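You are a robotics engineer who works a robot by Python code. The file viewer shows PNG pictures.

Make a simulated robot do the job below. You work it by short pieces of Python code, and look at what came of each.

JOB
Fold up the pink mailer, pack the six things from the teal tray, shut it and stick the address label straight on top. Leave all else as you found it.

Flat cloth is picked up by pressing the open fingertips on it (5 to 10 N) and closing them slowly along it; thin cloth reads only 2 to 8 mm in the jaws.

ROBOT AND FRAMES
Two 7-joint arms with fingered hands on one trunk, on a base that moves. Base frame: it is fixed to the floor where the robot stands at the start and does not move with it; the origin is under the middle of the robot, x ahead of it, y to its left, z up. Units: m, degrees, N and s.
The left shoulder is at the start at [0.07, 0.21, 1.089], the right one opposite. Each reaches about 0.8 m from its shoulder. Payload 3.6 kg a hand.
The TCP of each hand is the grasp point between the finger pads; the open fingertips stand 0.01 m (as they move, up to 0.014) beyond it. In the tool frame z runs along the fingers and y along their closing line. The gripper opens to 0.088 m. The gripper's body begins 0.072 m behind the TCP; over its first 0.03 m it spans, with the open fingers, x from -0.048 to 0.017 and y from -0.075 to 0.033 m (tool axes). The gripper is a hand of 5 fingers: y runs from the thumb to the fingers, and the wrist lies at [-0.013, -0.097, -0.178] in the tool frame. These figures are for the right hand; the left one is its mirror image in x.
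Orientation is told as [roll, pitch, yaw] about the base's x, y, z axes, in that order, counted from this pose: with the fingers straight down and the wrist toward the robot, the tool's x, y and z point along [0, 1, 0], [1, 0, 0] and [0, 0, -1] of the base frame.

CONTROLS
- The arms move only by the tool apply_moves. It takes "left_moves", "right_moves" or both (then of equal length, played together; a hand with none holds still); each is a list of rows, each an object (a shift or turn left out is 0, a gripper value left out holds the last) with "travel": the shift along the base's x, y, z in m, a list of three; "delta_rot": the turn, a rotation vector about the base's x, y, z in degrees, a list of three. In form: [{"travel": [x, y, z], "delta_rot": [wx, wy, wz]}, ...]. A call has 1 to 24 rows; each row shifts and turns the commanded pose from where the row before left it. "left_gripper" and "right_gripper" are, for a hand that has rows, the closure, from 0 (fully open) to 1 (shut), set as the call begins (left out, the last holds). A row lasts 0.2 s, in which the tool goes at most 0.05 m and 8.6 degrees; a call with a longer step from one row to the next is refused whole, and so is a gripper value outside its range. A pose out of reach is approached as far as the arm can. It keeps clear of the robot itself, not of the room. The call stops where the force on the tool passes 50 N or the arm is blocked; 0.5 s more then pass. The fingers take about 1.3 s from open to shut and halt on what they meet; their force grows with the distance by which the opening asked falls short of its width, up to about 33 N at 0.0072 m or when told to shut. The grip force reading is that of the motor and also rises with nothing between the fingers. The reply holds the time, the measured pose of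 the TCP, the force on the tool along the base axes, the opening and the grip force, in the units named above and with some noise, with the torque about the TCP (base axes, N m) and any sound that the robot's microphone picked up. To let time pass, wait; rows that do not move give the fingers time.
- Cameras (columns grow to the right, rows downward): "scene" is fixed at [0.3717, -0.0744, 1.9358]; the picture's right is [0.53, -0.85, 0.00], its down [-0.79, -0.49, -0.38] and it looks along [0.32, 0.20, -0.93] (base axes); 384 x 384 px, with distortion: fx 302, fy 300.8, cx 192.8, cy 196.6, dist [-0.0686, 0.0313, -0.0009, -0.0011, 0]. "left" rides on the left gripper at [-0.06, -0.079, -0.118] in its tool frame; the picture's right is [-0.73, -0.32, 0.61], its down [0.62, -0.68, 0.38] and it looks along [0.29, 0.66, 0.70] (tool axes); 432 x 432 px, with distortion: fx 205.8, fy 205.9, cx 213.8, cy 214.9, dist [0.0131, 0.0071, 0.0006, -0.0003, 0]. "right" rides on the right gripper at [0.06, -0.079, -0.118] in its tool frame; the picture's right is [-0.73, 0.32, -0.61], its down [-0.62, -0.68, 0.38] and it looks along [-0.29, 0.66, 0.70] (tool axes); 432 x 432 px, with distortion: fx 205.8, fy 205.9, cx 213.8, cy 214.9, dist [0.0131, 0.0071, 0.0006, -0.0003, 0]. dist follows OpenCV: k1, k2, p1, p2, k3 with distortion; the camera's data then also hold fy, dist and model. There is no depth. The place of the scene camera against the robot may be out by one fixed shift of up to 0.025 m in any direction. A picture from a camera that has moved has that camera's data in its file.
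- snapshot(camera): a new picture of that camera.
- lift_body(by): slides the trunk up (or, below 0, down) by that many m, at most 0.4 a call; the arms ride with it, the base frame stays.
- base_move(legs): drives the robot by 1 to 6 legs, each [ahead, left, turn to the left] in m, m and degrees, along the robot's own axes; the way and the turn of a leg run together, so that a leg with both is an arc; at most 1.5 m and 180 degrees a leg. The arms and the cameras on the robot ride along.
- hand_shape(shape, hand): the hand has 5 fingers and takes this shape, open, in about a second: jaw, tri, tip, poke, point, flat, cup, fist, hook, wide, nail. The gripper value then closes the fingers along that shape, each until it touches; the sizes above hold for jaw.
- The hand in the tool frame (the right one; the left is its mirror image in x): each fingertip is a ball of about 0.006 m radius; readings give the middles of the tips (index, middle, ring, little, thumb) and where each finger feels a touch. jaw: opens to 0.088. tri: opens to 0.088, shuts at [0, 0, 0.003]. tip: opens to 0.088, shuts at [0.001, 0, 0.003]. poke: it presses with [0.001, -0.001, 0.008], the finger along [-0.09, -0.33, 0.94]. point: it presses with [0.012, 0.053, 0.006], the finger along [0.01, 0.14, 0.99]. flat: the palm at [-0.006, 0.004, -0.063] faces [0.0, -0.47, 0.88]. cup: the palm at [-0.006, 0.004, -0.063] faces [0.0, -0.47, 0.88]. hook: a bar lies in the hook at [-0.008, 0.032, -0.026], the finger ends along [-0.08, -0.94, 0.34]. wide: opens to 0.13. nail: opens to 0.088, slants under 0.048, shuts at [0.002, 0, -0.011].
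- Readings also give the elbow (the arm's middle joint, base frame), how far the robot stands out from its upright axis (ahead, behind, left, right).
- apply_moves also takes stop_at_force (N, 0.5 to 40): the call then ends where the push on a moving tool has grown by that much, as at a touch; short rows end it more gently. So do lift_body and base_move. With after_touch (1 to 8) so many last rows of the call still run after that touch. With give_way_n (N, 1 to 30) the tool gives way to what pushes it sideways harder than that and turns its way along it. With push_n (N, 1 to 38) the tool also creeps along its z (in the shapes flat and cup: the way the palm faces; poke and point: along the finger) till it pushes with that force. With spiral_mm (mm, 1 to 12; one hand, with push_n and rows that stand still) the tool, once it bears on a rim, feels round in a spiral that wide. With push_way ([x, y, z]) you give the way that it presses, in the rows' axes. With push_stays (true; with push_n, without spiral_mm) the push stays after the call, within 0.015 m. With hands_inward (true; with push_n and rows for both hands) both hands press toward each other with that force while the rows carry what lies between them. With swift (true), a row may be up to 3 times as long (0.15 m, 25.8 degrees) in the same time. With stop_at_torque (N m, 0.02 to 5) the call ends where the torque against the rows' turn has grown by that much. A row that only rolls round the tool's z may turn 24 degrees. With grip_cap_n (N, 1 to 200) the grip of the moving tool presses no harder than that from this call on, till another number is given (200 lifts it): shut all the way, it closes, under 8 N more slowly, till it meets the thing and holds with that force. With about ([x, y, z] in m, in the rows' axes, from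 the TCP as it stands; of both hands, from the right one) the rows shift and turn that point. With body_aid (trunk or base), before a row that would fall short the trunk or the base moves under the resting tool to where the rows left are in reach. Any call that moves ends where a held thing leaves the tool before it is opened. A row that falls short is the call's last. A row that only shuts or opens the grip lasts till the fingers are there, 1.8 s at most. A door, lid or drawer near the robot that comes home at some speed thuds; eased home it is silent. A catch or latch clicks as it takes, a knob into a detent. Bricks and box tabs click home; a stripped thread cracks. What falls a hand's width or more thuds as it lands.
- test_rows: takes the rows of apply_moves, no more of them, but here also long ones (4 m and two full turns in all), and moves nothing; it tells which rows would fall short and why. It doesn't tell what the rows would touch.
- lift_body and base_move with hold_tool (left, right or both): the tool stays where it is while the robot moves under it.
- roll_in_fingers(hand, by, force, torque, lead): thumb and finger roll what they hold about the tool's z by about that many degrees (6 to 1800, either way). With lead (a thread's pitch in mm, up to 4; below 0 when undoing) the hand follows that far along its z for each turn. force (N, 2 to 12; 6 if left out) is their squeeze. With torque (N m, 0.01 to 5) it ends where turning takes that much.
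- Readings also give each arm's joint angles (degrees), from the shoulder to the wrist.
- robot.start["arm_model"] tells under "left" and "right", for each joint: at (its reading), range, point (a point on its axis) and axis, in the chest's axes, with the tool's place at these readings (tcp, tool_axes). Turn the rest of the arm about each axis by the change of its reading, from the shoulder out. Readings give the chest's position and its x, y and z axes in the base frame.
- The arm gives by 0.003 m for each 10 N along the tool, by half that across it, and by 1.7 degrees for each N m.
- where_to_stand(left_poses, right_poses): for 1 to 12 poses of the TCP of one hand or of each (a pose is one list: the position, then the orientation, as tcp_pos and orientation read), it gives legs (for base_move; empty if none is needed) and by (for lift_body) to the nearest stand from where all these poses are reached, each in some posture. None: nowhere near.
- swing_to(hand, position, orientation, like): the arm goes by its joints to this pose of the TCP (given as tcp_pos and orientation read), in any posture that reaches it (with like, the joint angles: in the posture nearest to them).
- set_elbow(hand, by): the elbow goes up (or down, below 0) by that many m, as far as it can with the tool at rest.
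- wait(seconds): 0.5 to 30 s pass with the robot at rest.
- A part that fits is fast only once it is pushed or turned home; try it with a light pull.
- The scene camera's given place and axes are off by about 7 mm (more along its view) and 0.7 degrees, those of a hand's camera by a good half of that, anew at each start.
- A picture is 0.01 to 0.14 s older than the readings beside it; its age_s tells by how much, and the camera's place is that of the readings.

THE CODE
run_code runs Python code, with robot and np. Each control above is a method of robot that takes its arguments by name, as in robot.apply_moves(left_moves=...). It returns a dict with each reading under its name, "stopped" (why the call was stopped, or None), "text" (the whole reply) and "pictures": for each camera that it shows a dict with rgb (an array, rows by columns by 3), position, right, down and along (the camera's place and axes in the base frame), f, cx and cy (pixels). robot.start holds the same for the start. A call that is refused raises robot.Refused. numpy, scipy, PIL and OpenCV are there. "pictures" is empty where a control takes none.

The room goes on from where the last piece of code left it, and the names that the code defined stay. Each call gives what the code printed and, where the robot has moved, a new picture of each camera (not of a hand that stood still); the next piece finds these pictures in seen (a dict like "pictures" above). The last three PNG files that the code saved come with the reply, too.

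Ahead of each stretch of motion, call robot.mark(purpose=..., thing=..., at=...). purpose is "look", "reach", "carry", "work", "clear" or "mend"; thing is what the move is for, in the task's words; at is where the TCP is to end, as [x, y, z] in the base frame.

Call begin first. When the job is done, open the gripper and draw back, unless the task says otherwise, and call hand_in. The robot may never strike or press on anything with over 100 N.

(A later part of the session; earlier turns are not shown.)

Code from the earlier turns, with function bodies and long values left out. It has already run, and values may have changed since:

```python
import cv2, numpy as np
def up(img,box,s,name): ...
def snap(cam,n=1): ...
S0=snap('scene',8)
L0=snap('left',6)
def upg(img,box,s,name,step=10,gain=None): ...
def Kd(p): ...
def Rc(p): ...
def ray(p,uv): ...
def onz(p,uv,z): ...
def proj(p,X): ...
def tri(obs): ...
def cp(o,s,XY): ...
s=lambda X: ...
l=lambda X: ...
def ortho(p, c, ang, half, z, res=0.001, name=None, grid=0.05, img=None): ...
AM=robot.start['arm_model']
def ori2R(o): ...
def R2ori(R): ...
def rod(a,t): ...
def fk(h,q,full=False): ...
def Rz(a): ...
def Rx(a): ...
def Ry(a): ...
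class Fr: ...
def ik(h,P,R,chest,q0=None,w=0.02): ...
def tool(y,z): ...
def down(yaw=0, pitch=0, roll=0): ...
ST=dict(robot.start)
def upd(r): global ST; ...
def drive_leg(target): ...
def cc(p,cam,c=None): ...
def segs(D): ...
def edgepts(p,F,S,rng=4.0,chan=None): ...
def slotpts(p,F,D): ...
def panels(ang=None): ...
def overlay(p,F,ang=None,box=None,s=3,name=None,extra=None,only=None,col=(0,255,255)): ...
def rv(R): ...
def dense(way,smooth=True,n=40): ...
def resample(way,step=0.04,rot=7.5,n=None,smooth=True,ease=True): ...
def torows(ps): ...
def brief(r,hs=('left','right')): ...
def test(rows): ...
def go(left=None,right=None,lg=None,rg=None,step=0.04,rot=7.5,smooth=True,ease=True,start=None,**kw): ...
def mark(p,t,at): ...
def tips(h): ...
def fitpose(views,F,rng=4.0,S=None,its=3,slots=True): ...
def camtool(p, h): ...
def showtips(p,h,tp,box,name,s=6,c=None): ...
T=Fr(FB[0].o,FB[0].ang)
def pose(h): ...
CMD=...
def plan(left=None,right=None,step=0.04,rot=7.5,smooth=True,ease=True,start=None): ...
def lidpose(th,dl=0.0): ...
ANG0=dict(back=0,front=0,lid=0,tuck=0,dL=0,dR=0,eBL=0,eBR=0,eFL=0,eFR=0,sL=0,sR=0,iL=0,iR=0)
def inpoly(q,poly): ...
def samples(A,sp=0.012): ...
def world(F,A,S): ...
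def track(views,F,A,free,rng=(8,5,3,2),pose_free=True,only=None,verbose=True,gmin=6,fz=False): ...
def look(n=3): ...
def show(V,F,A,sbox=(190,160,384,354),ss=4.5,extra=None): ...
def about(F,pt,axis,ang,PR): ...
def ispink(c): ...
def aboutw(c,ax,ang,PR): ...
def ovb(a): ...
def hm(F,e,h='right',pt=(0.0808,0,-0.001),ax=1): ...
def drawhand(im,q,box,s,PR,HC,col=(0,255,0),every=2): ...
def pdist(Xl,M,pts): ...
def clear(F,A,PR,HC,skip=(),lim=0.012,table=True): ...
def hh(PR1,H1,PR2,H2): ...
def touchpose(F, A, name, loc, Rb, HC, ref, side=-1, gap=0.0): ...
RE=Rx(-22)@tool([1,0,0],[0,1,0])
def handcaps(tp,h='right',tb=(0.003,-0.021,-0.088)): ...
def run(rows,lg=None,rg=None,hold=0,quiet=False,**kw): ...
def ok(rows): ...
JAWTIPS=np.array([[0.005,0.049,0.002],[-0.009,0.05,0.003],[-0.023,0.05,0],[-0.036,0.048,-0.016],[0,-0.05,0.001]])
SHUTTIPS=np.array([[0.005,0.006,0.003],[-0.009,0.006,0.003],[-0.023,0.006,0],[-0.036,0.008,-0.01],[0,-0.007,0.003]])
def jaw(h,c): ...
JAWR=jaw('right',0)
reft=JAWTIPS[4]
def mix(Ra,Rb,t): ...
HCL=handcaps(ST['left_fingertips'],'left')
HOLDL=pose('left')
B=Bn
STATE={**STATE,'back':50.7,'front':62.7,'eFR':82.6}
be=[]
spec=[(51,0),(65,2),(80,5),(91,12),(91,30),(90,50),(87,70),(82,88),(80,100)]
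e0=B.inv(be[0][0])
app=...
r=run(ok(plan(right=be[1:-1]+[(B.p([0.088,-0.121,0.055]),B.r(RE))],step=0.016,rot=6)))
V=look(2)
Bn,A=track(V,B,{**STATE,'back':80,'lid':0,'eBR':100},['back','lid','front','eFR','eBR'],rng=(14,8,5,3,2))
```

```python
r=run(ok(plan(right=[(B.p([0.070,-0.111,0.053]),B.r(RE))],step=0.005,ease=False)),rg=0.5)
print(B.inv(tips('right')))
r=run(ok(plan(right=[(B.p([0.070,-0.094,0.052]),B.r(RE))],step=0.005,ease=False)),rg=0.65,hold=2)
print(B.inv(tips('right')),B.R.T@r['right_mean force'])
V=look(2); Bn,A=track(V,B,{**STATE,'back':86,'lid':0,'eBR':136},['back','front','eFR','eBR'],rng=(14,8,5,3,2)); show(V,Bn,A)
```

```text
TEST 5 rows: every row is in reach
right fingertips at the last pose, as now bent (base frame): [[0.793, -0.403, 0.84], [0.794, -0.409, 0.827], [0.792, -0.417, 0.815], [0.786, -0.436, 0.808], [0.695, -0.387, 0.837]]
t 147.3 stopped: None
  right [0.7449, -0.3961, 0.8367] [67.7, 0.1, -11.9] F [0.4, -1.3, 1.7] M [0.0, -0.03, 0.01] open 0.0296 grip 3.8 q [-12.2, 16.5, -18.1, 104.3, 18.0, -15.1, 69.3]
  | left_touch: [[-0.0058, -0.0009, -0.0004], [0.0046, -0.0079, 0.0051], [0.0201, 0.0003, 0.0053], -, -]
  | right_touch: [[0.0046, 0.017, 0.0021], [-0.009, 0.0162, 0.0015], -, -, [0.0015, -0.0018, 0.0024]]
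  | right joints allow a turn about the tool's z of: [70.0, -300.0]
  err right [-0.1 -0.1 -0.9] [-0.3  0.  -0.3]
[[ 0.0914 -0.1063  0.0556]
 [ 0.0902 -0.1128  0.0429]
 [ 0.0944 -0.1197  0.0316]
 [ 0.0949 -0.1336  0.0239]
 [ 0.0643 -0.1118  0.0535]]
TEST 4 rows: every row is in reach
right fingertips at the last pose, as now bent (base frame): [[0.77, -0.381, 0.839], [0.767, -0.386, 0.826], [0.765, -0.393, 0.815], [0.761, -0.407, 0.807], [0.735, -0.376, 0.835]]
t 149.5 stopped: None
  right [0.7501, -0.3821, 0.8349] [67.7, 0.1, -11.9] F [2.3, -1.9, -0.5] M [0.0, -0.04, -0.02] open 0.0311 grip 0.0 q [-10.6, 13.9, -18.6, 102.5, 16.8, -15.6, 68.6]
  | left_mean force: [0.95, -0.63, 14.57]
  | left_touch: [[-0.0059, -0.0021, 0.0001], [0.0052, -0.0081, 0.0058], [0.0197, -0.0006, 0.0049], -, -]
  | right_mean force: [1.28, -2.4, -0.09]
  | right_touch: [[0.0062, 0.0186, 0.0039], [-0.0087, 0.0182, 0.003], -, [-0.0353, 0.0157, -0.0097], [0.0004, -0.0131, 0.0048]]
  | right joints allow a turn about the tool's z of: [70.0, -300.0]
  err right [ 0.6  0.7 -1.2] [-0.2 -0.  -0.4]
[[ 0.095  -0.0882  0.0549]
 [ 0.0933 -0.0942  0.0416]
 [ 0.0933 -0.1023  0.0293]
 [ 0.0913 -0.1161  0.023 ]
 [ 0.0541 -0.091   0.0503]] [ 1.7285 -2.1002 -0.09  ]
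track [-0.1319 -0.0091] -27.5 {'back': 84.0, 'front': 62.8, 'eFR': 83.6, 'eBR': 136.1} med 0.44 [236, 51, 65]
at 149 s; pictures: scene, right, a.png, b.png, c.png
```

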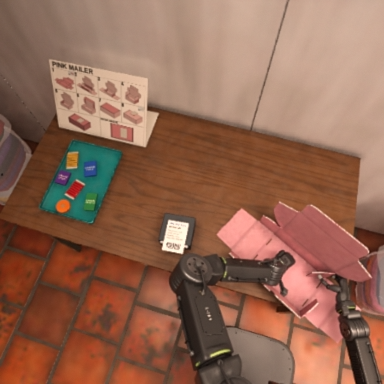

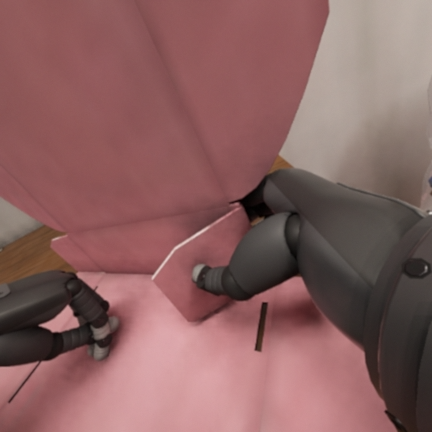

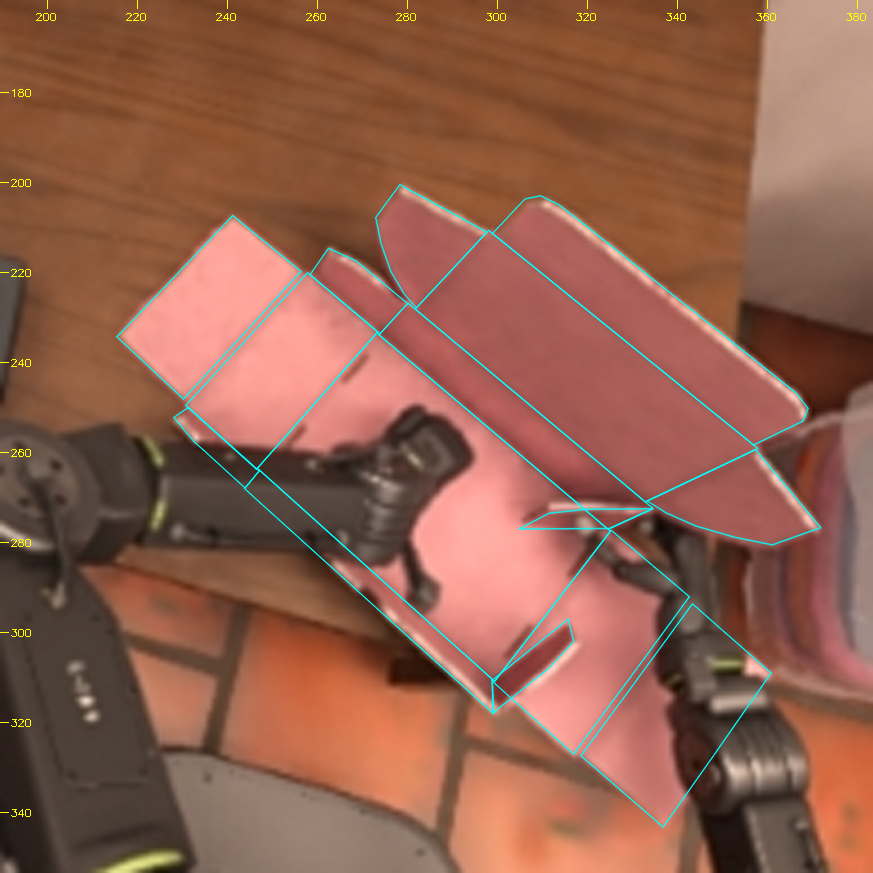

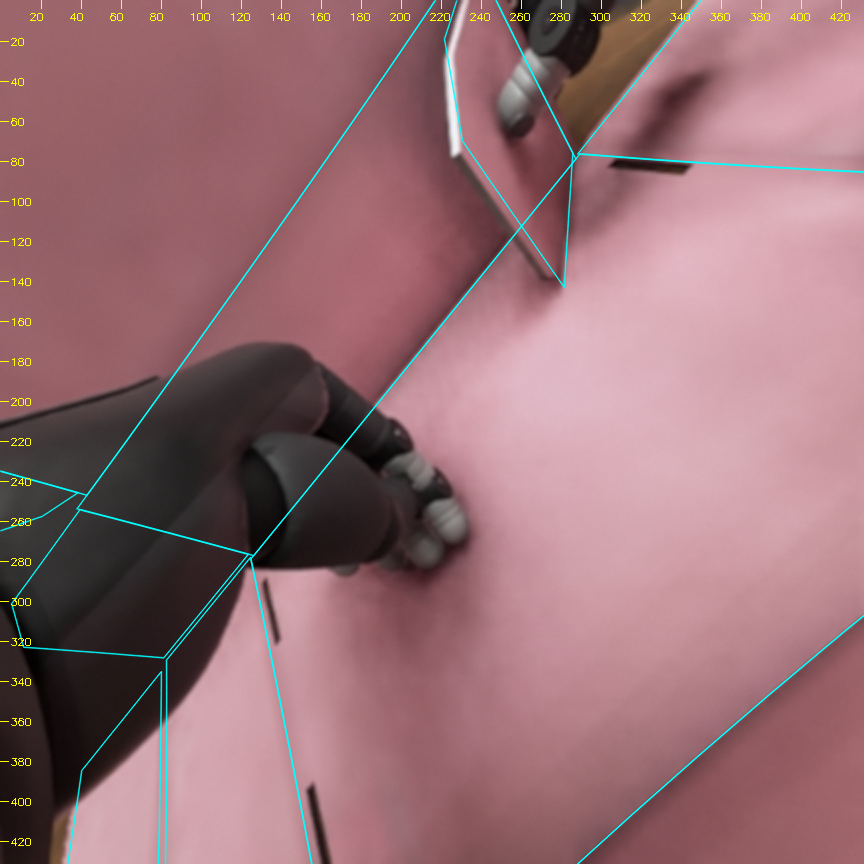

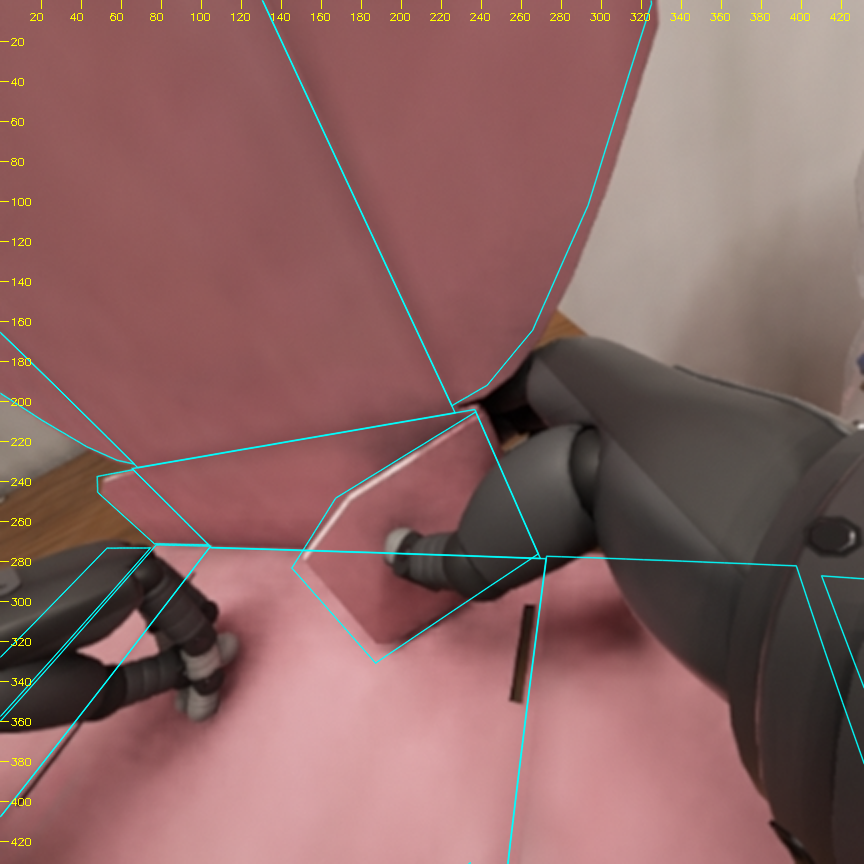

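```python
B=Bn
way=[(B.p([0.079,-0.118,0.053]),B.r(RE)),(B.p([0.084,-0.16,0.056]),B.r(RE)),(B.p([0.07,-0.25,0.075]),B.r(RE))]
mark('clear','pink mailer (back right ear)',way[-1][0])
r=run(ok(plan(right=way,step=0.018)),rg=0.0)
V=look(2); Bn,A=track(V,B,{**STATE,'back':52,'lid':-3,'eBR':82},['back','lid','front','eFR','eBR'],rng=(14,8,5,3,2)); show(V,Bn,A)
# dispenser corners
s=lambda X:cp((20,130),5,X); l=lambda X:cp((225,0),4,X)
for nm,a,b in [('far right',(878,440),(188,692)),('far left',(722,418),(50,893)),('label far right',(844,462),(200,741)),('label far left',(741,448),(106,879)),('label near right',(816,619),(451,836)),('label near left',(708,602),(331,1013))]:
    X,e=tri([(cc(S0,'scene'),s(a)),(cc(L0,'left'),l(b))]); print(nm,T.inv(X),e)
```

```text
TEST 10 rows: every row is in reach
right fingertips at the last pose, as now bent (base frame): [[0.742, -0.534, 0.862], [0.74, -0.539, 0.849], [0.739, -0.547, 0.837], [0.734, -0.56, 0.83], [0.702, -0.529, 0.858]]
t 151.9 stopped: None
  right [0.7161, -0.5339, 0.8577] [67.7, 0.2, -11.9] F [0.4, 0.4, 0.8] M [-0.04, -0.04, -0.01] open 0.083 grip 0.1 q [-28.9, 40.8, -8.9, 114.2, 31.6, -3.5, 75.0]
  | left_touch: [[-0.0058, -0.0014, -0.0001], [0.005, -0.0072, 0.0051], [0.0199, 0.0004, 0.0047], -, -]
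  | right joints allow a turn about the tool's z of: [200.0, -310.0]
  err right [-1.5 -0.9  0.2] [-0.2  0.1 -0.5]
track [-0.132  -0.0095] -27.6 {'back': 52.4, 'lid': -1.8, 'front': 62.7, 'eFR': 82.5, 'eBR': 72.2} med 0.33 [206, 47, 141]
far right [-0.0471  0.369   0.0703] [0.3, 0.7]
far left [-0.0652  0.4853  0.0798] [0.1, 0.2]
label far right [-0.0713  0.3879  0.0712] [0.5, 1.0]
label far left [-0.083   0.4644  0.0765] [0.3, 0.5]
label near right [-0.188   0.3753  0.0701] [0.1, 0.4]
label near left [-0.1994  0.4523  0.0788] [0.2, 0.6]
at 152 s; pictures: scene, right, a.png, b.png, c.png
```

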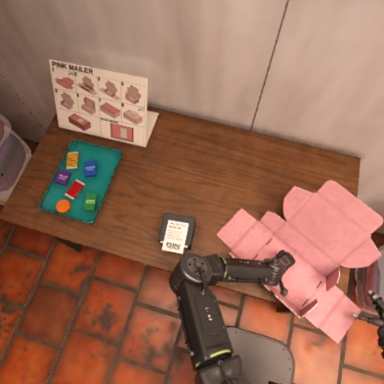

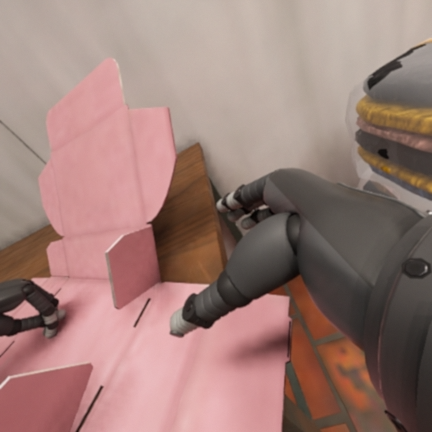

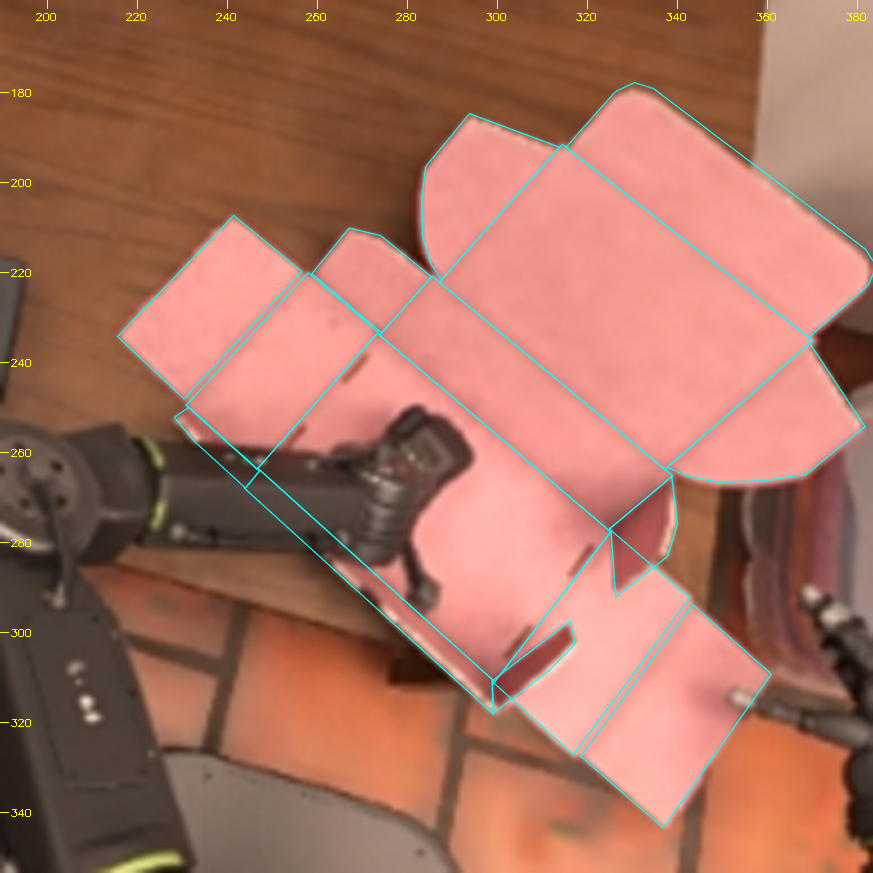

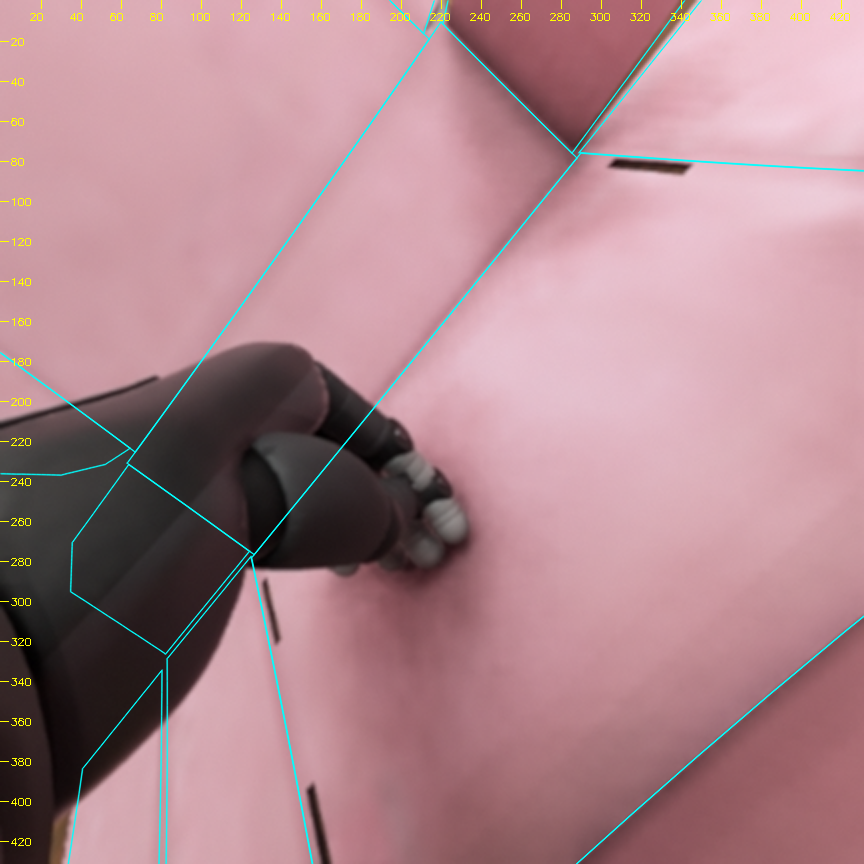

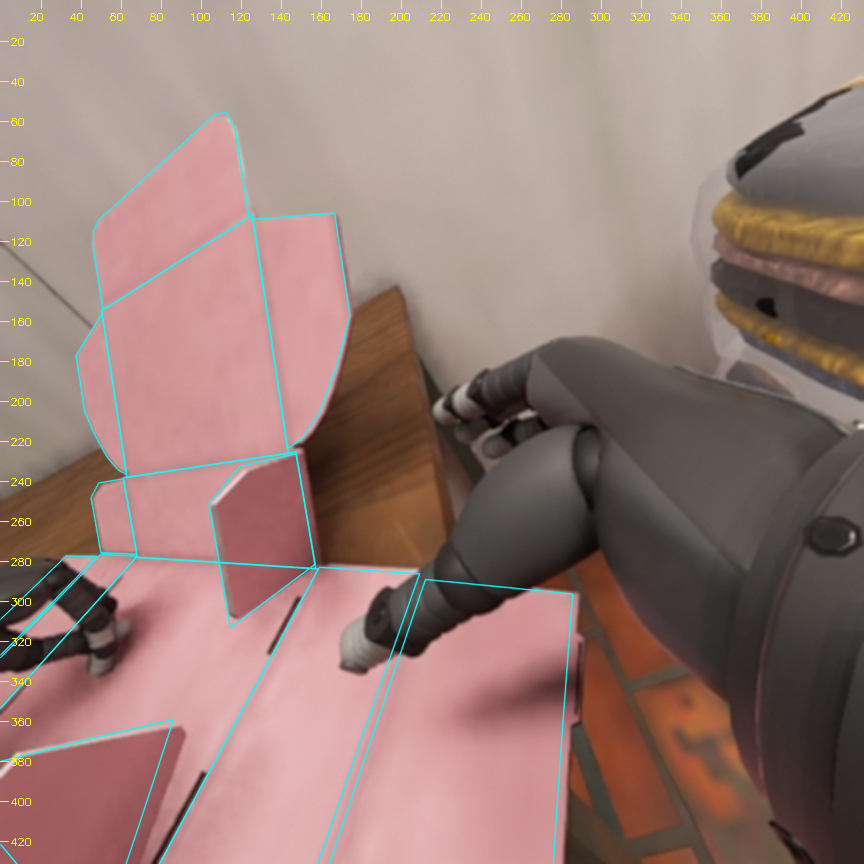

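```python
import inspect
B=Bn
print(STATE); print(A); print(B.o,B.ang)
V=look(3); show(V,B,A)
```

```text
{'back': 50.7, 'front': 62.7, 'lid': -3, 'tuck': 0, 'dL': 0, 'dR': 0, 'eBL': 0, 'eBR': 0, 'eFL': 0, 'eFR': 82.6, 'sL': 0, 'sR': 0, 'iL': 0, 'iR': 0}
{'back': np.float64(52.37091079082661), 'front': np.float64(62.72301858872266), 'lid': np.float64(-1.7533703798696991), 'tuck': 0, 'dL': 0, 'dR': 0, 'eBL': 0, 'eBR': np.float64(72.23027450397505), 'eFL': 0, 'eFR': np.float64(82.5194520458939), 'sL': 0, 'sR': 0, 'iL': 0, 'iR': 0}
[ 0.6995 -0.2758  0.7838] -11.377461048478274
at 152 s; pictures: a.png, b.png, c.png
```

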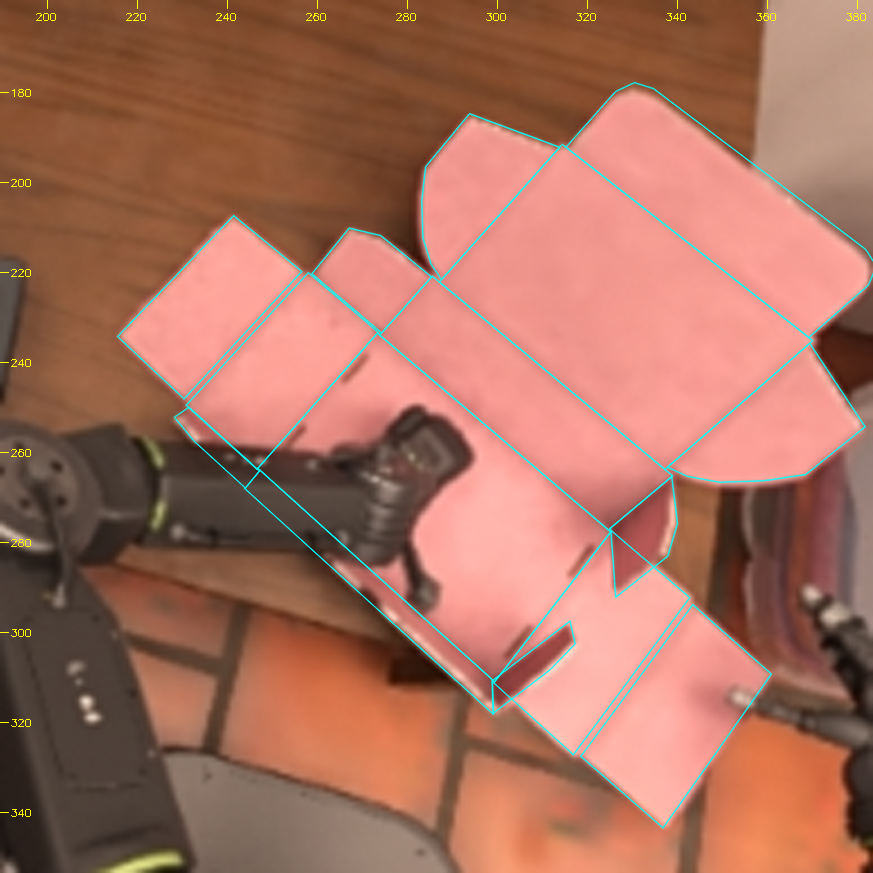

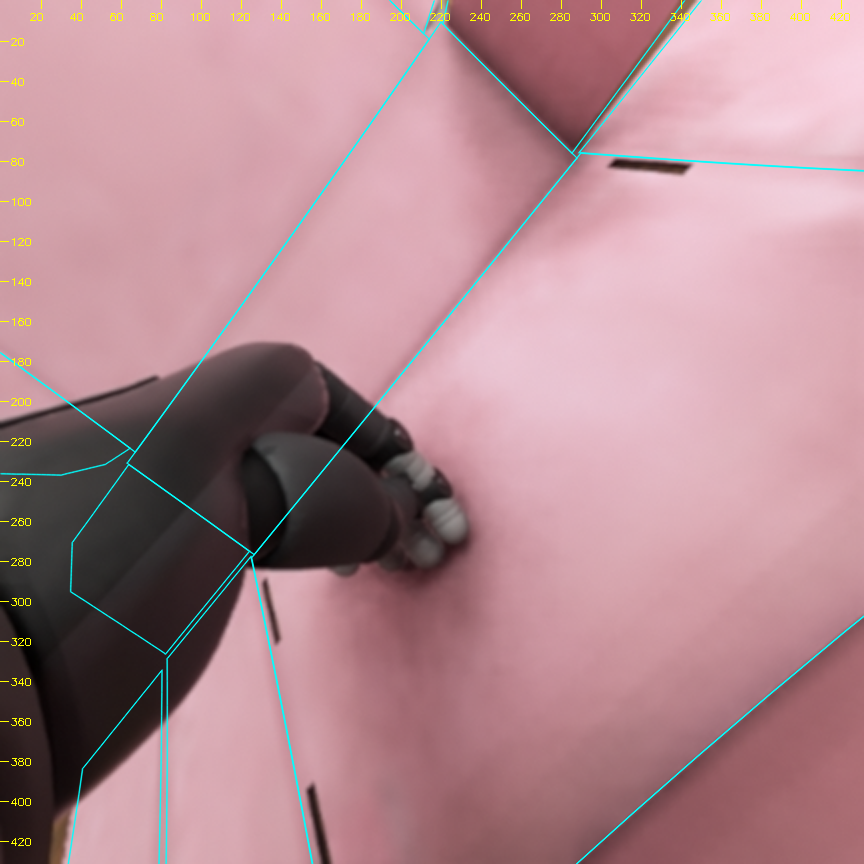

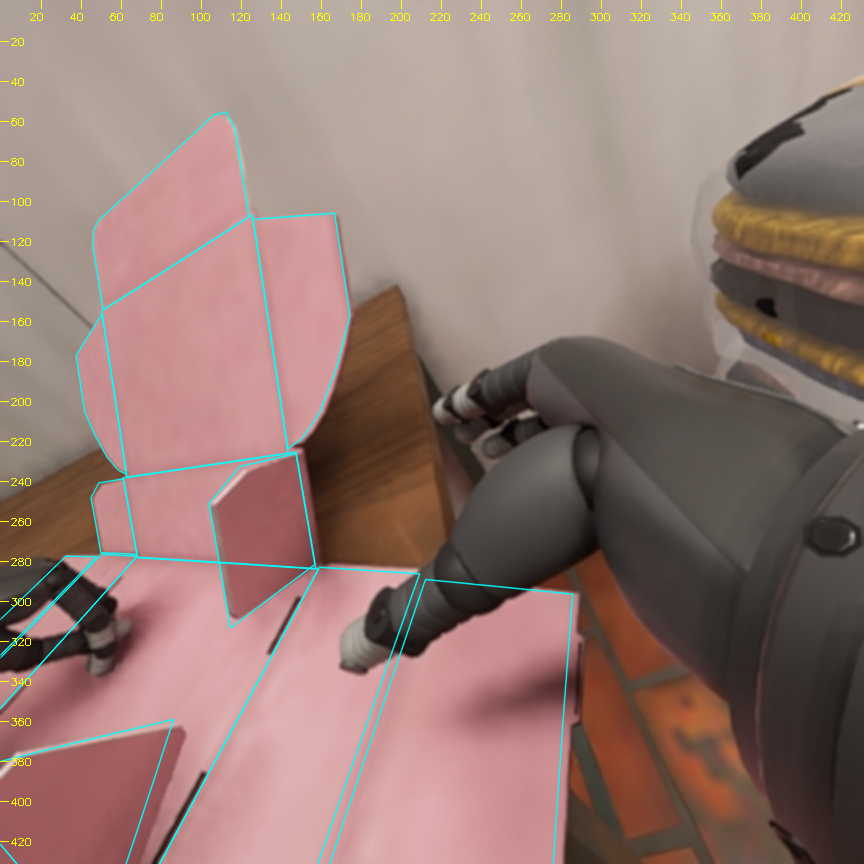

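```python
STATE={k:float(v) for k,v in A.items()}
def chestF(dz=0,dx=0,dy=0,dth=0):
    c=np.array(ST['chest position']); hd=ST['robot x, y, heading'][2]
    return Fr(c+Rz(hd)@np.array([dx,dy,dz]),hd+dth)
def pinchI(F,th,ph,side='R',loc=(-0.066,0.062),psi=0,gam=0,rl=0):
    s=1 if side=='L' else -1
    M,_=panels({'s'+side:th,'i'+side:ph})['i'+side]
    p=M[:3,:3]@np.array([loc[0],s*loc[1],0])+M[:3,3]
    z=np.array([np.cos(np.radians(psi)),-s*np.sin(np.radians(psi)),0]); R=M[:3,:3]@Rx(s*rl)@tool([0,0,-1],z)@Rx(gam)
    return F.p(p-R@np.array([0,0,0.003])),F.r(R)
B2=Fr(T.p([-0.155,-0.055,0]),T.ang+15)
sts=[(0,0),(30,2),(60,10),(80,35),(90,70)]
rng_=np.random.default_rng(0)
lo,hi=np.array(AM['right']['range']).T
for dz in (0,-0.12,-0.22):
  ch=chestF(dz)
  for psi in (0,25):
    print('dz',dz,'psi',psi)
    sols=[]
    P,R=pinchI(B2,0,0,psi=psi)
    for k in range(8):
        q,ep,er,pts=ik('right',P,R,ch,rng_.uniform(lo,hi)*0.6 if k else [0,30,0,90,0,0,0],w=0.01)
        if ep<0.002 and er<1 and not any(np.abs(q-s_).max()<35 for s_ in sols): sols.append(q)
    for q in sols[:3]:
        for th,ph in sts:
            q,ep,er,pts=ik('right',*pinchI(B2,th,ph,psi=psi),ch,q,w=0.03)
            print('   ',th,ph,q.round(),round(ep*1000),round(er,1),'elbow',T.inv(ch.p(pts[3])).round(2),'wrist',T.inv(ch.p(pts[5])).round(2))
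        print()
```

```text
46 -0.51  0.28] wrist [-0.35 -0.25  0.22]
    80 35 [ -38.  -23.   -8.  115. -152.  -25. -172.] 14 9.9 elbow [-0.68 -0.14  0.21] wrist [-0.4  -0.14  0.12]
    90 70 [ -24.  -10.  -13.   84. -164.  -64. -172.] 32 22.0 elbow [-0.62 -0.2   0.16] wrist [-0.39 -0.13  0.  ]

    0 0 [  39.   68.  -97.   93. -116.  -14.   -5.] 0 0.0 elbow [-0.44 -0.54  0.33] wrist [-0.3  -0.44  0.1 ]
    30 2 [ -23.   32.    0.  121. -154.   48.  -38.] 0 0.0 elbow [-0.6  -0.42  0.19] wrist [-0.32 -0.36  0.19]
    60 10 [ -27.  -23.   15.  133. -164.   42. -114.] 16 10.8 elbow [-0.63 -0.15  0.18] wrist [-0.37 -0.28  0.2 ]
    80 35 [ -38.  -23.   -8.  115. -152.  -25. -172.] 14 9.9 elbow [-0.68 -0.14  0.21] wrist [-0.4  -0.14  0.12]
    90 70 [ -24.  -10.  -13.   84. -164.  -64. -172.] 32 22.0 elbow [-0.62 -0.2   0.16] wrist [-0.39 -0.13  0.  ]

    0 0 [-16.  36.  -3.  93.  84. -39. 114.] 0 0.0 elbow [-0.57 -0.44  0.2 ] wrist [-0.3  -0.44  0.1 ]
    30 2 [-22.  17.   9. 121.  29. -55. 125.] 0 0.0 elbow [-0.61 -0.36  0.16] wrist [-0.32 -0.36  0.19]
    60 10 [-26.   3.  -9. 135. -28. -56. 121.] 0 0.0 elbow [-0.63 -0.27  0.16] wrist [-0.35 -0.23  0.23]
    80 35 [-25.   3. -33. 118. -94. -59. 137.] 0 0.0 elbow [-0.63 -0.26  0.16] wrist [-0.38 -0.11  0.16]
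    90 70 [ -17.    4.  -39.   89. -133.  -74.  139.] 0 0.0 elbow [-0.59 -0.27  0.15] wrist [-0.39 -0.09  0.04]

dz -0.12 psi 0
    0 0 [ 14.  78. -60. 126. -13. -34. -96.] 0 0.0 elbow [-0.49 -0.56  0.24] wrist [-0.33 -0.37  0.1 ]
    30 2 [  16.   73.  -58.  141.  -13.  -70. -128.] 0 0.0 elbow [-0.48 -0.55  0.22] wrist [-0.34 -0.3   0.15]
    60 10 [  -3.   49.  -45.  142.  -49.  -81. -172.] 10 5.7 elbow [-0.52 -0.48  0.11] wrist [-0.37 -0.23  0.13]
    80 35 [ -38.  -21.  -16.  131. -147.  -19. -172.] 0 0.0 elbow [-0.68 -0.15  0.09] wrist [-0.39 -0.15  0.09]
    90 70 [ -28.    7.  -19.  116. -164.  -40. -172.] 17 10.0 elbow [-0.65 -0.29  0.04] wrist [-0.37 -0.19  0.  ]

    0 0 [-20.   6.  18. 126.  36. -61. 151.] 0 0.0 elbow [-0.6  -0.3   0.03] wrist [-0.33 -0.37  0.1 ]
    30 2 [-21.  -1.   9. 141.   4. -61. 141.] 0 0.0 elbow [-0.61 -0.26  0.03] wrist [-0.34 -0.3   0.15]
    60 10 [-26.  -1. -14. 144. -46. -49. 140.] 0 0.0 elbow [-0.64 -0.25  0.04] wrist [-0.37 -0.21  0.15]
    80 35 [ -22.   13.  -34.  131. -100.  -53.  151.] 0 0.0 elbow [-0.62 -0.32  0.04] wrist [-0.39 -0.15  0.09]
    90 70 [ -11.   28.  -49.  117. -122.  -61.  139.] 0 0.0 elbow [-0.56 -0.39  0.05] wrist [-0.38 -0.16  0.01]

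    0 0 [ -24.   23.   10.  126. -146.   51.  -11.] 0 0.0 elbow [-0.62 -0.39  0.06] wrist [-0.33 -0.37  0.1 ]
    30 2 [ -15.  -23.   24.  140. -164.   64.  -70.] 4 2.8 elbow [-0.57 -0.15  0.04] wrist [-0.35 -0.31  0.14]
    60 10 [ -31.  -23.    8.  142. -164.   27. -103.] 18 11.4 elbow [-0.65 -0.15  0.07] wrist [-0.38 -0.26  0.12]
    80 35 [ -38.  -21.  -16.  131. -147.  -19. -172.] 0 0.0 elbow [-0.68 -0.15  0.09] wrist [-0.39 -0.15  0.09]
    90 70 [ -28.    7.  -19.  116. -164.  -40. -172.] 17 10.0 elbow [-0.65 -0.29  0.04] wrist [-0.37 -0.19  0.  ]

dz -0.12 psi 25
    0 0 [  0.  81. -41. 115. -94.   7. -27.] 0 0.0 elbow [-0.51 -0.56  0.26] wrist [-0.3  -0.44  0.1 ]
    30 2 [ -17.   77.  -10.  138. -155.   48.   12.] 0 0.0 elbow [-0.52 -0.56  0.25] wrist [-0.32 -0.36  0.19]
    60 10 [ 119.   44. -147.  144. -156.   81.   44.] 37 6.4 elbow [-0.31 -0.47  0.42] wrist [-0.31 -0.24  0.24]
    80 35 [ 139.  -23. -147.  143. -112.   81.   60.] 25 14.9 elbow [-0.33 -0.13  0.52] wrist [-0.36 -0.11  0.23]
    90 70 [ 142.  -23. -147.  140. -121.   81.   19.] 73 41.9 elbow [-0.34 -0.13  0.53] wrist [-0.34 -0.1   0.24]

    0 0 [-22.  68.  -9. 115.  83. -22. 147.] 0 0.0 elbow [-0.55 -0.55  0.2 ] wrist [-0.3  -0.44  0.1 ]
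    30 2 [-19.  41.   8. 138.  34. -67. 153.] 0 0.0 elbow [-0.57 -0.47  0.1 ] wrist [-0.32 -0.36  0.19]
    60 10 [-11. -13.  -9. 144. -31. -75. 101.] 31 3.5 elbow [-0.56 -0.19  0.03] wrist [-0.32 -0.21  0.21]
    80 35 [-22.  -3. -37. 138. -84. -61. 108.] 0 0.0 elbow [-0.62 -0.23  0.03] wrist [-0.38 -0.11  0.16]
    90 70 [ -18.    8.  -44.  116. -123.  -63.  116.] 0 0.0 elbow [-0.6  -0.29  0.03] wrist [-0.39 -0.09  0.04]

    0 0 [-22.  41.  10. 115.  74. -49. 137.] 0 0.0 elbow [-0.59 -0.47  0.1 ] wrist [-0.3  -0.44  0.1 ]
    30 2 [-18.  40.   8. 138.  34. -68. 152.] 0 0.0 elbow [-0.57 -0.46  0.1 ] wrist [-0.32 -0.36  0.19]
    60 10 [-11. -13.  -9. 144. -31. -75. 101.] 31 3.5 elbow [-0.56 -0.19  0.03] wrist [-0.32 -0.21  0.21]
    80 35 [-22.  -3. -37. 138. -84. -61. 108.] 0 0.0 elbow [-0.62 -0.23  0.03] wrist [-0.38 -0.11  0.16]
    90 70 [ -18.    8.  -44.  116. -123.  -63.  116.] 0 0.0 elbow [-0.6  -0.29  0.03] wrist [-0.39 -0.09  0.04]

dz -0.22 psi 0
    0 0 [  -6.   90.  -27.  140.    8.  -38. -104.] 0 0.0 elbow [-0.5  -0.57  0.21] wrist [-0.33 -0.37  0.1 ]
    30 2 [ 112.   77. -137.  144.    7.  -66. -118.] 38 2.1 elbow [-0.44 -0.56  0.24] wrist [-0.31 -0.32  0.14]
    60 10 [   8.   52.  -45.  144.  -45.  -81. -172.] 46 14.3 elbow [-0.48 -0.49  0.03] wrist [-0.34 -0.24  0.07]
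    80 35 [  55.   72. -102.  144.  -66.  -81. -172.] 56 28.2 elbow [-0.43 -0.55  0.15] wrist [-0.36 -0.28  0.06]
    90 70 [ -28.    6.  -16.  135. -164.  -19. -172.] 22 11.8 elbow [-0.64 -0.29 -0.06] wrist [-0.37 -0.21  0.  ]

    0 0 [-16.  20.  18. 140.  37. -74. 172.] 0 0.0 elbow [-0.58 -0.38 -0.06] wrist [-0.33 -0.37  0.1 ]
    30 2 [ -5.  25.   4. 144.  11. -80. 164.] 38 2.1 elbow [-0.52 -0.4  -0.05] wrist [-0.31 -0.32  0.14]
    60 10 [-12. -17. -19. 144. -56. -55. 127.] 37 8.4 elbow [-0.56 -0.17 -0.06] wrist [-0.33 -0.17  0.12]
    80 35 [-13.  10. -39. 144. -85. -56. 125.] 5 1.4 elbow [-0.57 -0.3  -0.08] wrist [-0.38 -0.14  0.08]
    90 70 [ -10.   28.  -46.  135. -108.  -51.  119.] 0 0.0 elbow [-0.55 -0.39 -0.05] wrist [-0.38 -0.16  0.01]

    0 0 [ -24.   50.    9.  140. -145.   55.   21.] 0 0.0 elbow [-0.58 -0.5   0.04] wrist [-0.33 -0.37  0.1 ]
    30 2 [  -5.   49.   -3.  144. -164.   75.    7.] 38 3.4 elbow [-0.51 -0.49  0.02] wrist [-0.31 -0.32  0.14]
    60 10 [ 147.  -14. -147.  144. -111.   81.  101.] 45 13.1 elbow [-0.35 -0.17  0.46] wrist [-0.34 -0.12  0.17]
    80 35 [ 156.  -23. -145.  144. -113.   81.   67.] 50 20.3 elbow [-0.39 -0.13  0.47] wrist [-0.35 -0.11  0.18]
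    90 70 [ 159.  -23. -144.  144. -132.   81.   23.] 86 37.0 elbow [-0.41 -0.13  0.48] wrist [-0.35 -0.11  0.19]

dz -0.22 psi 25
    0 0 [-13. 103. -24. 127. -51.   0. -52.] 0 0.0 elbow [-0.49 -0.57  0.28] wrist [-0.3  -0.44  0.1 ]
    30 2 [ -14.  130.  -13.  144.   10.  -27. -109.] 4 0.8 elbow [-0.45 -0.5   0.41] wrist [-0.31 -0.36  0.19]
    60 10 [ -33.  146.   36.  144.   59.  -74. -142.] 41 9.0 elbow [-0.36 -0.42  0.44] wrist [-0.3  -0.2   0.25]
    80 35 [ -36.  147.   43.  144.   49.  -81. -172.] 78 26.2 elbow [-0.35 -0.41  0.43] wrist [-0.3  -0.19  0.26]
    90 70 [ -42.  147.    8.  144.  -29.  -81. -172.] 116 51.4 elbow [-0.33 -0.43  0.4 ] wrist [-0.3  -0.29  0.15]

    0 0 [-13. 103. -24. 127. 125.   0. 132.] 0 0.0 elbow [-0.49 -0.57  0.28] wrist [-0.3  -0.44  0.1 ]
    30 2 [-19. 145. -16. 144. 163.  28. 106.] 4 0.8 elbow [-0.42 -0.45  0.45] wrist [-0.31 -0.36  0.19]
    60 10 [-18. 147. -11. 144. 164.  39.  77.] 62 22.2 elbow [-0.42 -0.44  0.46] wrist [-0.3  -0.35  0.21]
    80 35 [-66. 121.  41. 144. 164.  81.  -6.] 101 30.3 elbow [-0.36 -0.52  0.28] wrist [-0.3  -0.26  0.14]
    90 70 [-66. 121.  28. 144. 125.  81. -43.] 99 39.1 elbow [-0.36 -0.52  0.27] wrist [-0.32 -0.29  0.1 ]

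    0 0 [ 24.  96. -55. 127. -92.  10. -15.] 0 0.0 elbow [-0.51 -0.57  0.24] wrist [-0.3  -0.44  0.1 ]
    30 2 [  85.   93.  -94.  144. -132.   51.   11.] 4 0.8 elbow [-0.52 -0.57  0.22] wrist [-0.31 -0.36  0.19]
    60 10 [ 148.   33. -145.  144. -121.   74.   39.] 41 9.0 elbow [-0.37 -0.42  0.44] wrist [-0.3  -0.2   0.25]
    80 35 [ 156.  -23. -139.  144. -102.   81.   51.] 17 6.1 elbow [-0.4  -0.13  0.47] wrist [-0.36 -0.09  0.18]
    90 70 [ 162.  -23. -135.  144. -109.   81.   12.] 60 30.9 elbow [-0.42 -0.13  0.48] wrist [-0.37 -0.08  0.2 ]
at 152 s; pictures: none, as the robot has not moved
```

```python
RB=Fr(B2.p([-0.52,0,0]),B2.ang); print(T.inv(RB.o))
def chestAt(F,z): return Fr([F.o[0],F.o[1],z],F.ang)
A2={**ANG0,**STATE,'front':78}
HP=jaw('right',0.97)
print([ (n,HP[0][HP[2]==n][[0,-1]].round(3).tolist()) for n in ('tb','tm','t')])
for loc in ((-0.066,0.062),(-0.064,0.066)):
  for gam in (0,10,-10):
    for th,ph,fr,bk in [(0,0,78,52),(40,4,78,52),(65,20,78,52),(80,50,78,52),(88,55,78,90),(90,62,78,90),(90,62,84,90),(90,70,84,90),(90,70,90,90),(90,75,90,90)]:
        a={**A2,'sR':th,'iR':ph,'front':fr,'back':bk,'eFR':90 if th>60 else 82,'eBR':90 if th>60 else 72}
        PR=pinchI(B2,th,ph,loc=loc,gam=gam)
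        c=clear(B2,a,PR,HP,skip=('iR',),lim=0.01)
        if th>=88 or c: print(loc,gam,(th,ph,fr),c)
```

```text
[-0.6573 -0.1896  0.    ]
[('tb', [[0.003, -0.021, -0.088], [0.002, -0.027, -0.052]]), ('tm', [[0.002, -0.027, -0.052], [0.001, -0.022, -0.021]]), ('t', [[0.001, -0.022, -0.021], [0.0, -0.008, 0.003]])]
(-0.066, 0.062) 0 (88, 55, 78) {}
(-0.066, 0.062) 0 (90, 62, 78) {'front': (5, 'tm')}
(-0.066, 0.062) 0 (90, 62, 84) {'front': (4, 'tm')}
(-0.066, 0.062) 0 (90, 70, 84) {'front': (-5, 'tm')}
(-0.066, 0.062) 0 (90, 70, 90) {'front': (-1, 'tm')}
(-0.066, 0.062) 0 (90, 75, 90) {'front': (-4, 't')}
(-0.066, 0.062) 10 (88, 55, 78) {}
(-0.066, 0.062) 10 (90, 62, 78) {'front': (10, 'tm')}
(-0.066, 0.062) 10 (90, 62, 84) {'front': (9, 'tm')}
(-0.066, 0.062) 10 (90, 70, 84) {'front': (0, 'tm')}
(-0.066, 0.062) 10 (90, 70, 90) {'front': (5, 'tm')}
(-0.066, 0.062) 10 (90, 75, 90) {'front': (0, 't')}
(-0.066, 0.062) -10 (88, 55, 78) {'front': (9, 'tb')}
(-0.066, 0.062) -10 (90, 62, 78) {'front': (-1, 'tm')}
(-0.066, 0.062) -10 (90, 62, 84) {'front': (0, 'tm')}
(-0.066, 0.062) -10 (90, 70, 84) {'front': (-10, 'tm')}
(-0.066, 0.062) -10 (90, 70, 90) {'front': (-6, 'tm')}
(-0.066, 0.062) -10 (90, 75, 90) {'front': (-7, 't')}
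(-0.064, 0.066) 0 (88, 55, 78) {}
(-0.064, 0.066) 0 (90, 62, 78) {'front': (6, 'tm')}
(-0.064, 0.066) 0 (90, 62, 84) {'front': (6, 'tm')}
(-0.064, 0.066) 0 (90, 70, 84) {'front': (-4, 'tm')}
(-0.064, 0.066) 0 (90, 70, 90) {'front': (-1, 'tm')}
(-0.064, 0.066) 0 (90, 75, 90) {'front': (-4, 't')}
(-0.064, 0.066) 10 (88, 55, 78) {}
(-0.064, 0.066) 10 (90, 62, 78) {}
(-0.064, 0.066) 10 (90, 62, 84) {}
(-0.064, 0.066) 10 (90, 70, 84) {'front': (0, 'tm')}
(-0.064, 0.066) 10 (90, 70, 90) {'front': (4, 'tm')}
(-0.064, 0.066) 10 (90, 75, 90) {'front': (0, 't')}
(-0.064, 0.066) -10 (88, 55, 78) {'front': (9, 'tb')}
(-0.064, 0.066) -10 (90, 62, 78) {'front': (0, 'tm')}
(-0.064, 0.066) -10 (90, 62, 84) {'front': (1, 'tm')}
(-0.064, 0.066) -10 (90, 70, 84) {'front': (-8, 'tm')}
(-0.064, 0.066) -10 (90, 70, 90) {'front': (-7, 'tm')}
(-0.064, 0.066) -10 (90, 75, 90) {'front': (-8, 'tm')}
at 152 s; pictures: none, as the robot has not moved
```

```python
HLo=jaw('left',0.15)
refi=JAWTIPS[0]+(SHUTTIPS[0]-JAWTIPS[0])*0.15; refi=refi*[-1,1,1]
for hd,pt,rl in [(-50,50,0),(-60,60,0),(-40,50,20),(-30,40,30),(-20,40,40)]:
  for nm,loc in (('tuck',(0.04,0.092)),):
    out=[]
    for bk in (55,70,90):
        a={**A2,'back':bk,'lid':0}
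        PR,ct=touchpose(B2,a,nm,loc,down(hd,pt,rl),HLo,refi)
        q,ep,er,pts=ik('left',*PR,chestAt(RB,1.17),[40,30,-60,70,0,0,0])
        out.append((bk,ct,clear(B2,a,PR,HLo,skip=(nm,),lim=0.008),q.round().tolist(),round(ep*1000)))
    print(hd,pt,rl); [print('   ',o) for o in out]
Rs=tool([1,0,0],[0,-1,-0.3])
for yw,rl in [(0,0),(20,0),(35,0),(20,-20),(35,-20)]:
    Rb=Rz(yw)@Ry(-rl)@Rs; out=[]
    for bk in (55,70,90):
        a={**A2,'back':bk,'lid':0}; nm='tuck'
        PR,ct=touchpose(B2,a,nm,(0.035,0.092),Rb,HLo,refi)
        q,ep,er,pts=ik('left',*PR,chestAt(RB,1.17),[40,30,-60,70,0,0,0])
        out.append((bk,ct,clear(B2,a,PR,HLo,skip=(nm,),lim=0.008),q.round().tolist(),round(ep*1000)))
    print('side',yw,rl); [print('   ',o) for o in out]
```

```text
-50 50 0
    (55, ('f0p', array([ 49., 118.])), {'dL': (-3, 'tb')}, [73.0, 11.0, -92.0, 11.0, 13.0, 47.0, 70.0], 15)
    (70, ('f0p', array([ 59., 118.])), {'dL': (-3, 'tm')}, [71.0, 34.0, -78.0, 56.0, -5.0, 29.0, 78.0], 0)
    (90, ('f0m', array([ 65., 113.])), {'dL': (-4, 't')}, [72.0, 55.0, -84.0, 95.0, 14.0, 10.0, 64.0], 0)
-60 60 0
    (55, ('f0m', array([ 45., 116.])), {'dL': (1, 'tb')}, [71.0, 12.0, -85.0, 11.0, 13.0, 57.0, 65.0], 32)
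    (70, ('f0m', array([ 51., 116.])), {'dL': (-6, 'tb')}, [67.0, 24.0, -69.0, 34.0, -5.0, 55.0, 71.0], 0)
    (90, ('f0m', array([ 58., 116.])), {'dL': (-7, 't')}, [60.0, 49.0, -70.0, 82.0, 5.0, 31.0, 67.0], 0)
-40 50 20
    (55, ('f0p', array([ 34., 103.])), {'dL': (-14, 'tb')}, [58.0, 18.0, -56.0, 46.0, 19.0, 5.0, 22.0], 0)
    (70, ('f0p', array([ 49., 103.])), {'dL': (-10, 'tm')}, [48.0, 27.0, -45.0, 77.0, 16.0, -13.0, 20.0], 0)
    (90, ('f0p', array([ 69., 106.])), {'dL': (-7, 't')}, [36.0, 35.0, -37.0, 106.0, 11.0, -29.0, 25.0], 0)
-30 40 30
    (55, ('f1p', array([49., 95.])), {'lid': (-4, 'tm'), 'dL': (-10, 'tm')}, [52.0, 12.0, -44.0, 59.0, -17.0, -27.0, 35.0], 0)
    (70, ('f1p', array([63., 95.])), {'lid': (1, 'tm'), 'dL': (-8, 'tm')}, [48.0, 21.0, -44.0, 84.0, -9.0, -42.0, 29.0], 0)
    (90, ('f0p', array([73., 82.])), {'lid': (7, 't'), 'dL': (-6, 't')}, [36.0, 22.0, -34.0, 111.0, -7.0, -59.0, 18.0], 0)
-20 40 40
    (55, ('f0p', array([32., 62.])), {'lid': (-9, 'tm'), 'dL': (3, 'tm')}, [55.0, 4.0, -49.0, 53.0, -40.0, -45.0, 52.0], 0)
    (70, ('f2p', array([66., 92.])), {'lid': (-6, 't'), 'dL': (-3, 't')}, [44.0, 7.0, -38.0, 80.0, -36.0, -55.0, 30.0], 0)
    (90, ('f0p', array([68., 60.])), {'lid': (-2, 't'), 'dL': (-4, 't')}, [29.0, 0.0, -27.0, 107.0, -38.0, -63.0, 9.0], 0)
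side 0 0
    (55, ('f0m', array([ 43., 116.])), {}, [60.0, 20.0, -39.0, 43.0, 112.0, -45.0, 7.0], 0)
    (70, ('f0m', array([ 43., 111.])), {}, [49.0, 31.0, -35.0, 75.0, 95.0, -42.0, 33.0], 0)
    (90, ('f0', array([35., 92.])), {'lid': (2, 'f3'), 'dL': (1, 'f3')}, [40.0, 46.0, -36.0, 104.0, 86.0, -35.0, 55.0], 0)
side 20 0
    (55, ('f0m', array([ 39., 115.])), {'dL': (4, 'f3p')}, [50.0, 22.0, -39.0, 67.0, 63.0, -25.0, 59.0], 0)
    (70, ('f0m', array([ 41., 115.])), {'dL': (6, 'f3m')}, [40.0, 25.0, -29.0, 91.0, 45.0, -37.0, 76.0], 0)
    (90, ('f0m', array([ 44., 115.])), {'lid': (-1, 'f3'), 'dL': (-1, 'f3')}, [28.0, 32.0, -25.0, 116.0, 35.0, -47.0, 90.0], 0)
side 35 0
    (55, ('f0m', array([ 35., 119.])), {'dL': (-7, 'f3p')}, [42.0, 10.0, -26.0, 72.0, 16.0, -31.0, 89.0], 0)
    (70, ('t', array([ 6., 44.])), {'lid': (1, 't'), 'dL': (0, 'f3p')}, [40.0, 13.0, -26.0, 84.0, 14.0, -39.0, 93.0], 0)
    (90, ('f0m', array([ 46., 115.])), {'lid': (-2, 'f3'), 'dL': (0, 'f3')}, [25.0, 18.0, -23.0, 119.0, 8.0, -59.0, 100.0], 0)
side 20 -20
    (55, ('f0m', array([ 39., 116.])), {'lid': (8, 'f3'), 'dL': (0, 'f3m')}, [55.0, 20.0, -35.0, 64.0, 64.0, -44.0, 73.0], 0)
    (70, ('f3', array([ -2., 114.])), {'lid': (-2, 'f3'), 'dL': (-2, 'f3')}, [46.0, 24.0, -28.0, 88.0, 53.0, -55.0, 87.0], 0)
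    (90, ('f3', array([  3., 114.])), {'lid': (0, 'f3'), 'dL': (1, 'f3')}, [41.0, 36.0, -31.0, 110.0, 50.0, -58.0, 104.0], 0)
side 35 -20
    (55, ('f0m', array([ 36., 117.])), {'lid': (3, 'f3m'), 'dL': (-8, 'f3m')}, [48.0, 12.0, -27.0, 72.0, 30.0, -47.0, 97.0], 0)
    (70, ('f3', array([ -4., 115.])), {'lid': (-3, 'f3'), 'dL': (-5, 'f3')}, [44.0, 19.0, -29.0, 93.0, 28.0, -58.0, 108.0], 0)
    (90, ('f3', array([  5., 115.])), {'lid': (1, 'f3'), 'dL': (3, 'f3')}, [42.0, 30.0, -34.0, 114.0, 27.0, -66.0, 123.0], 0)
at 152 s; pictures: none, as the robot has not moved
```

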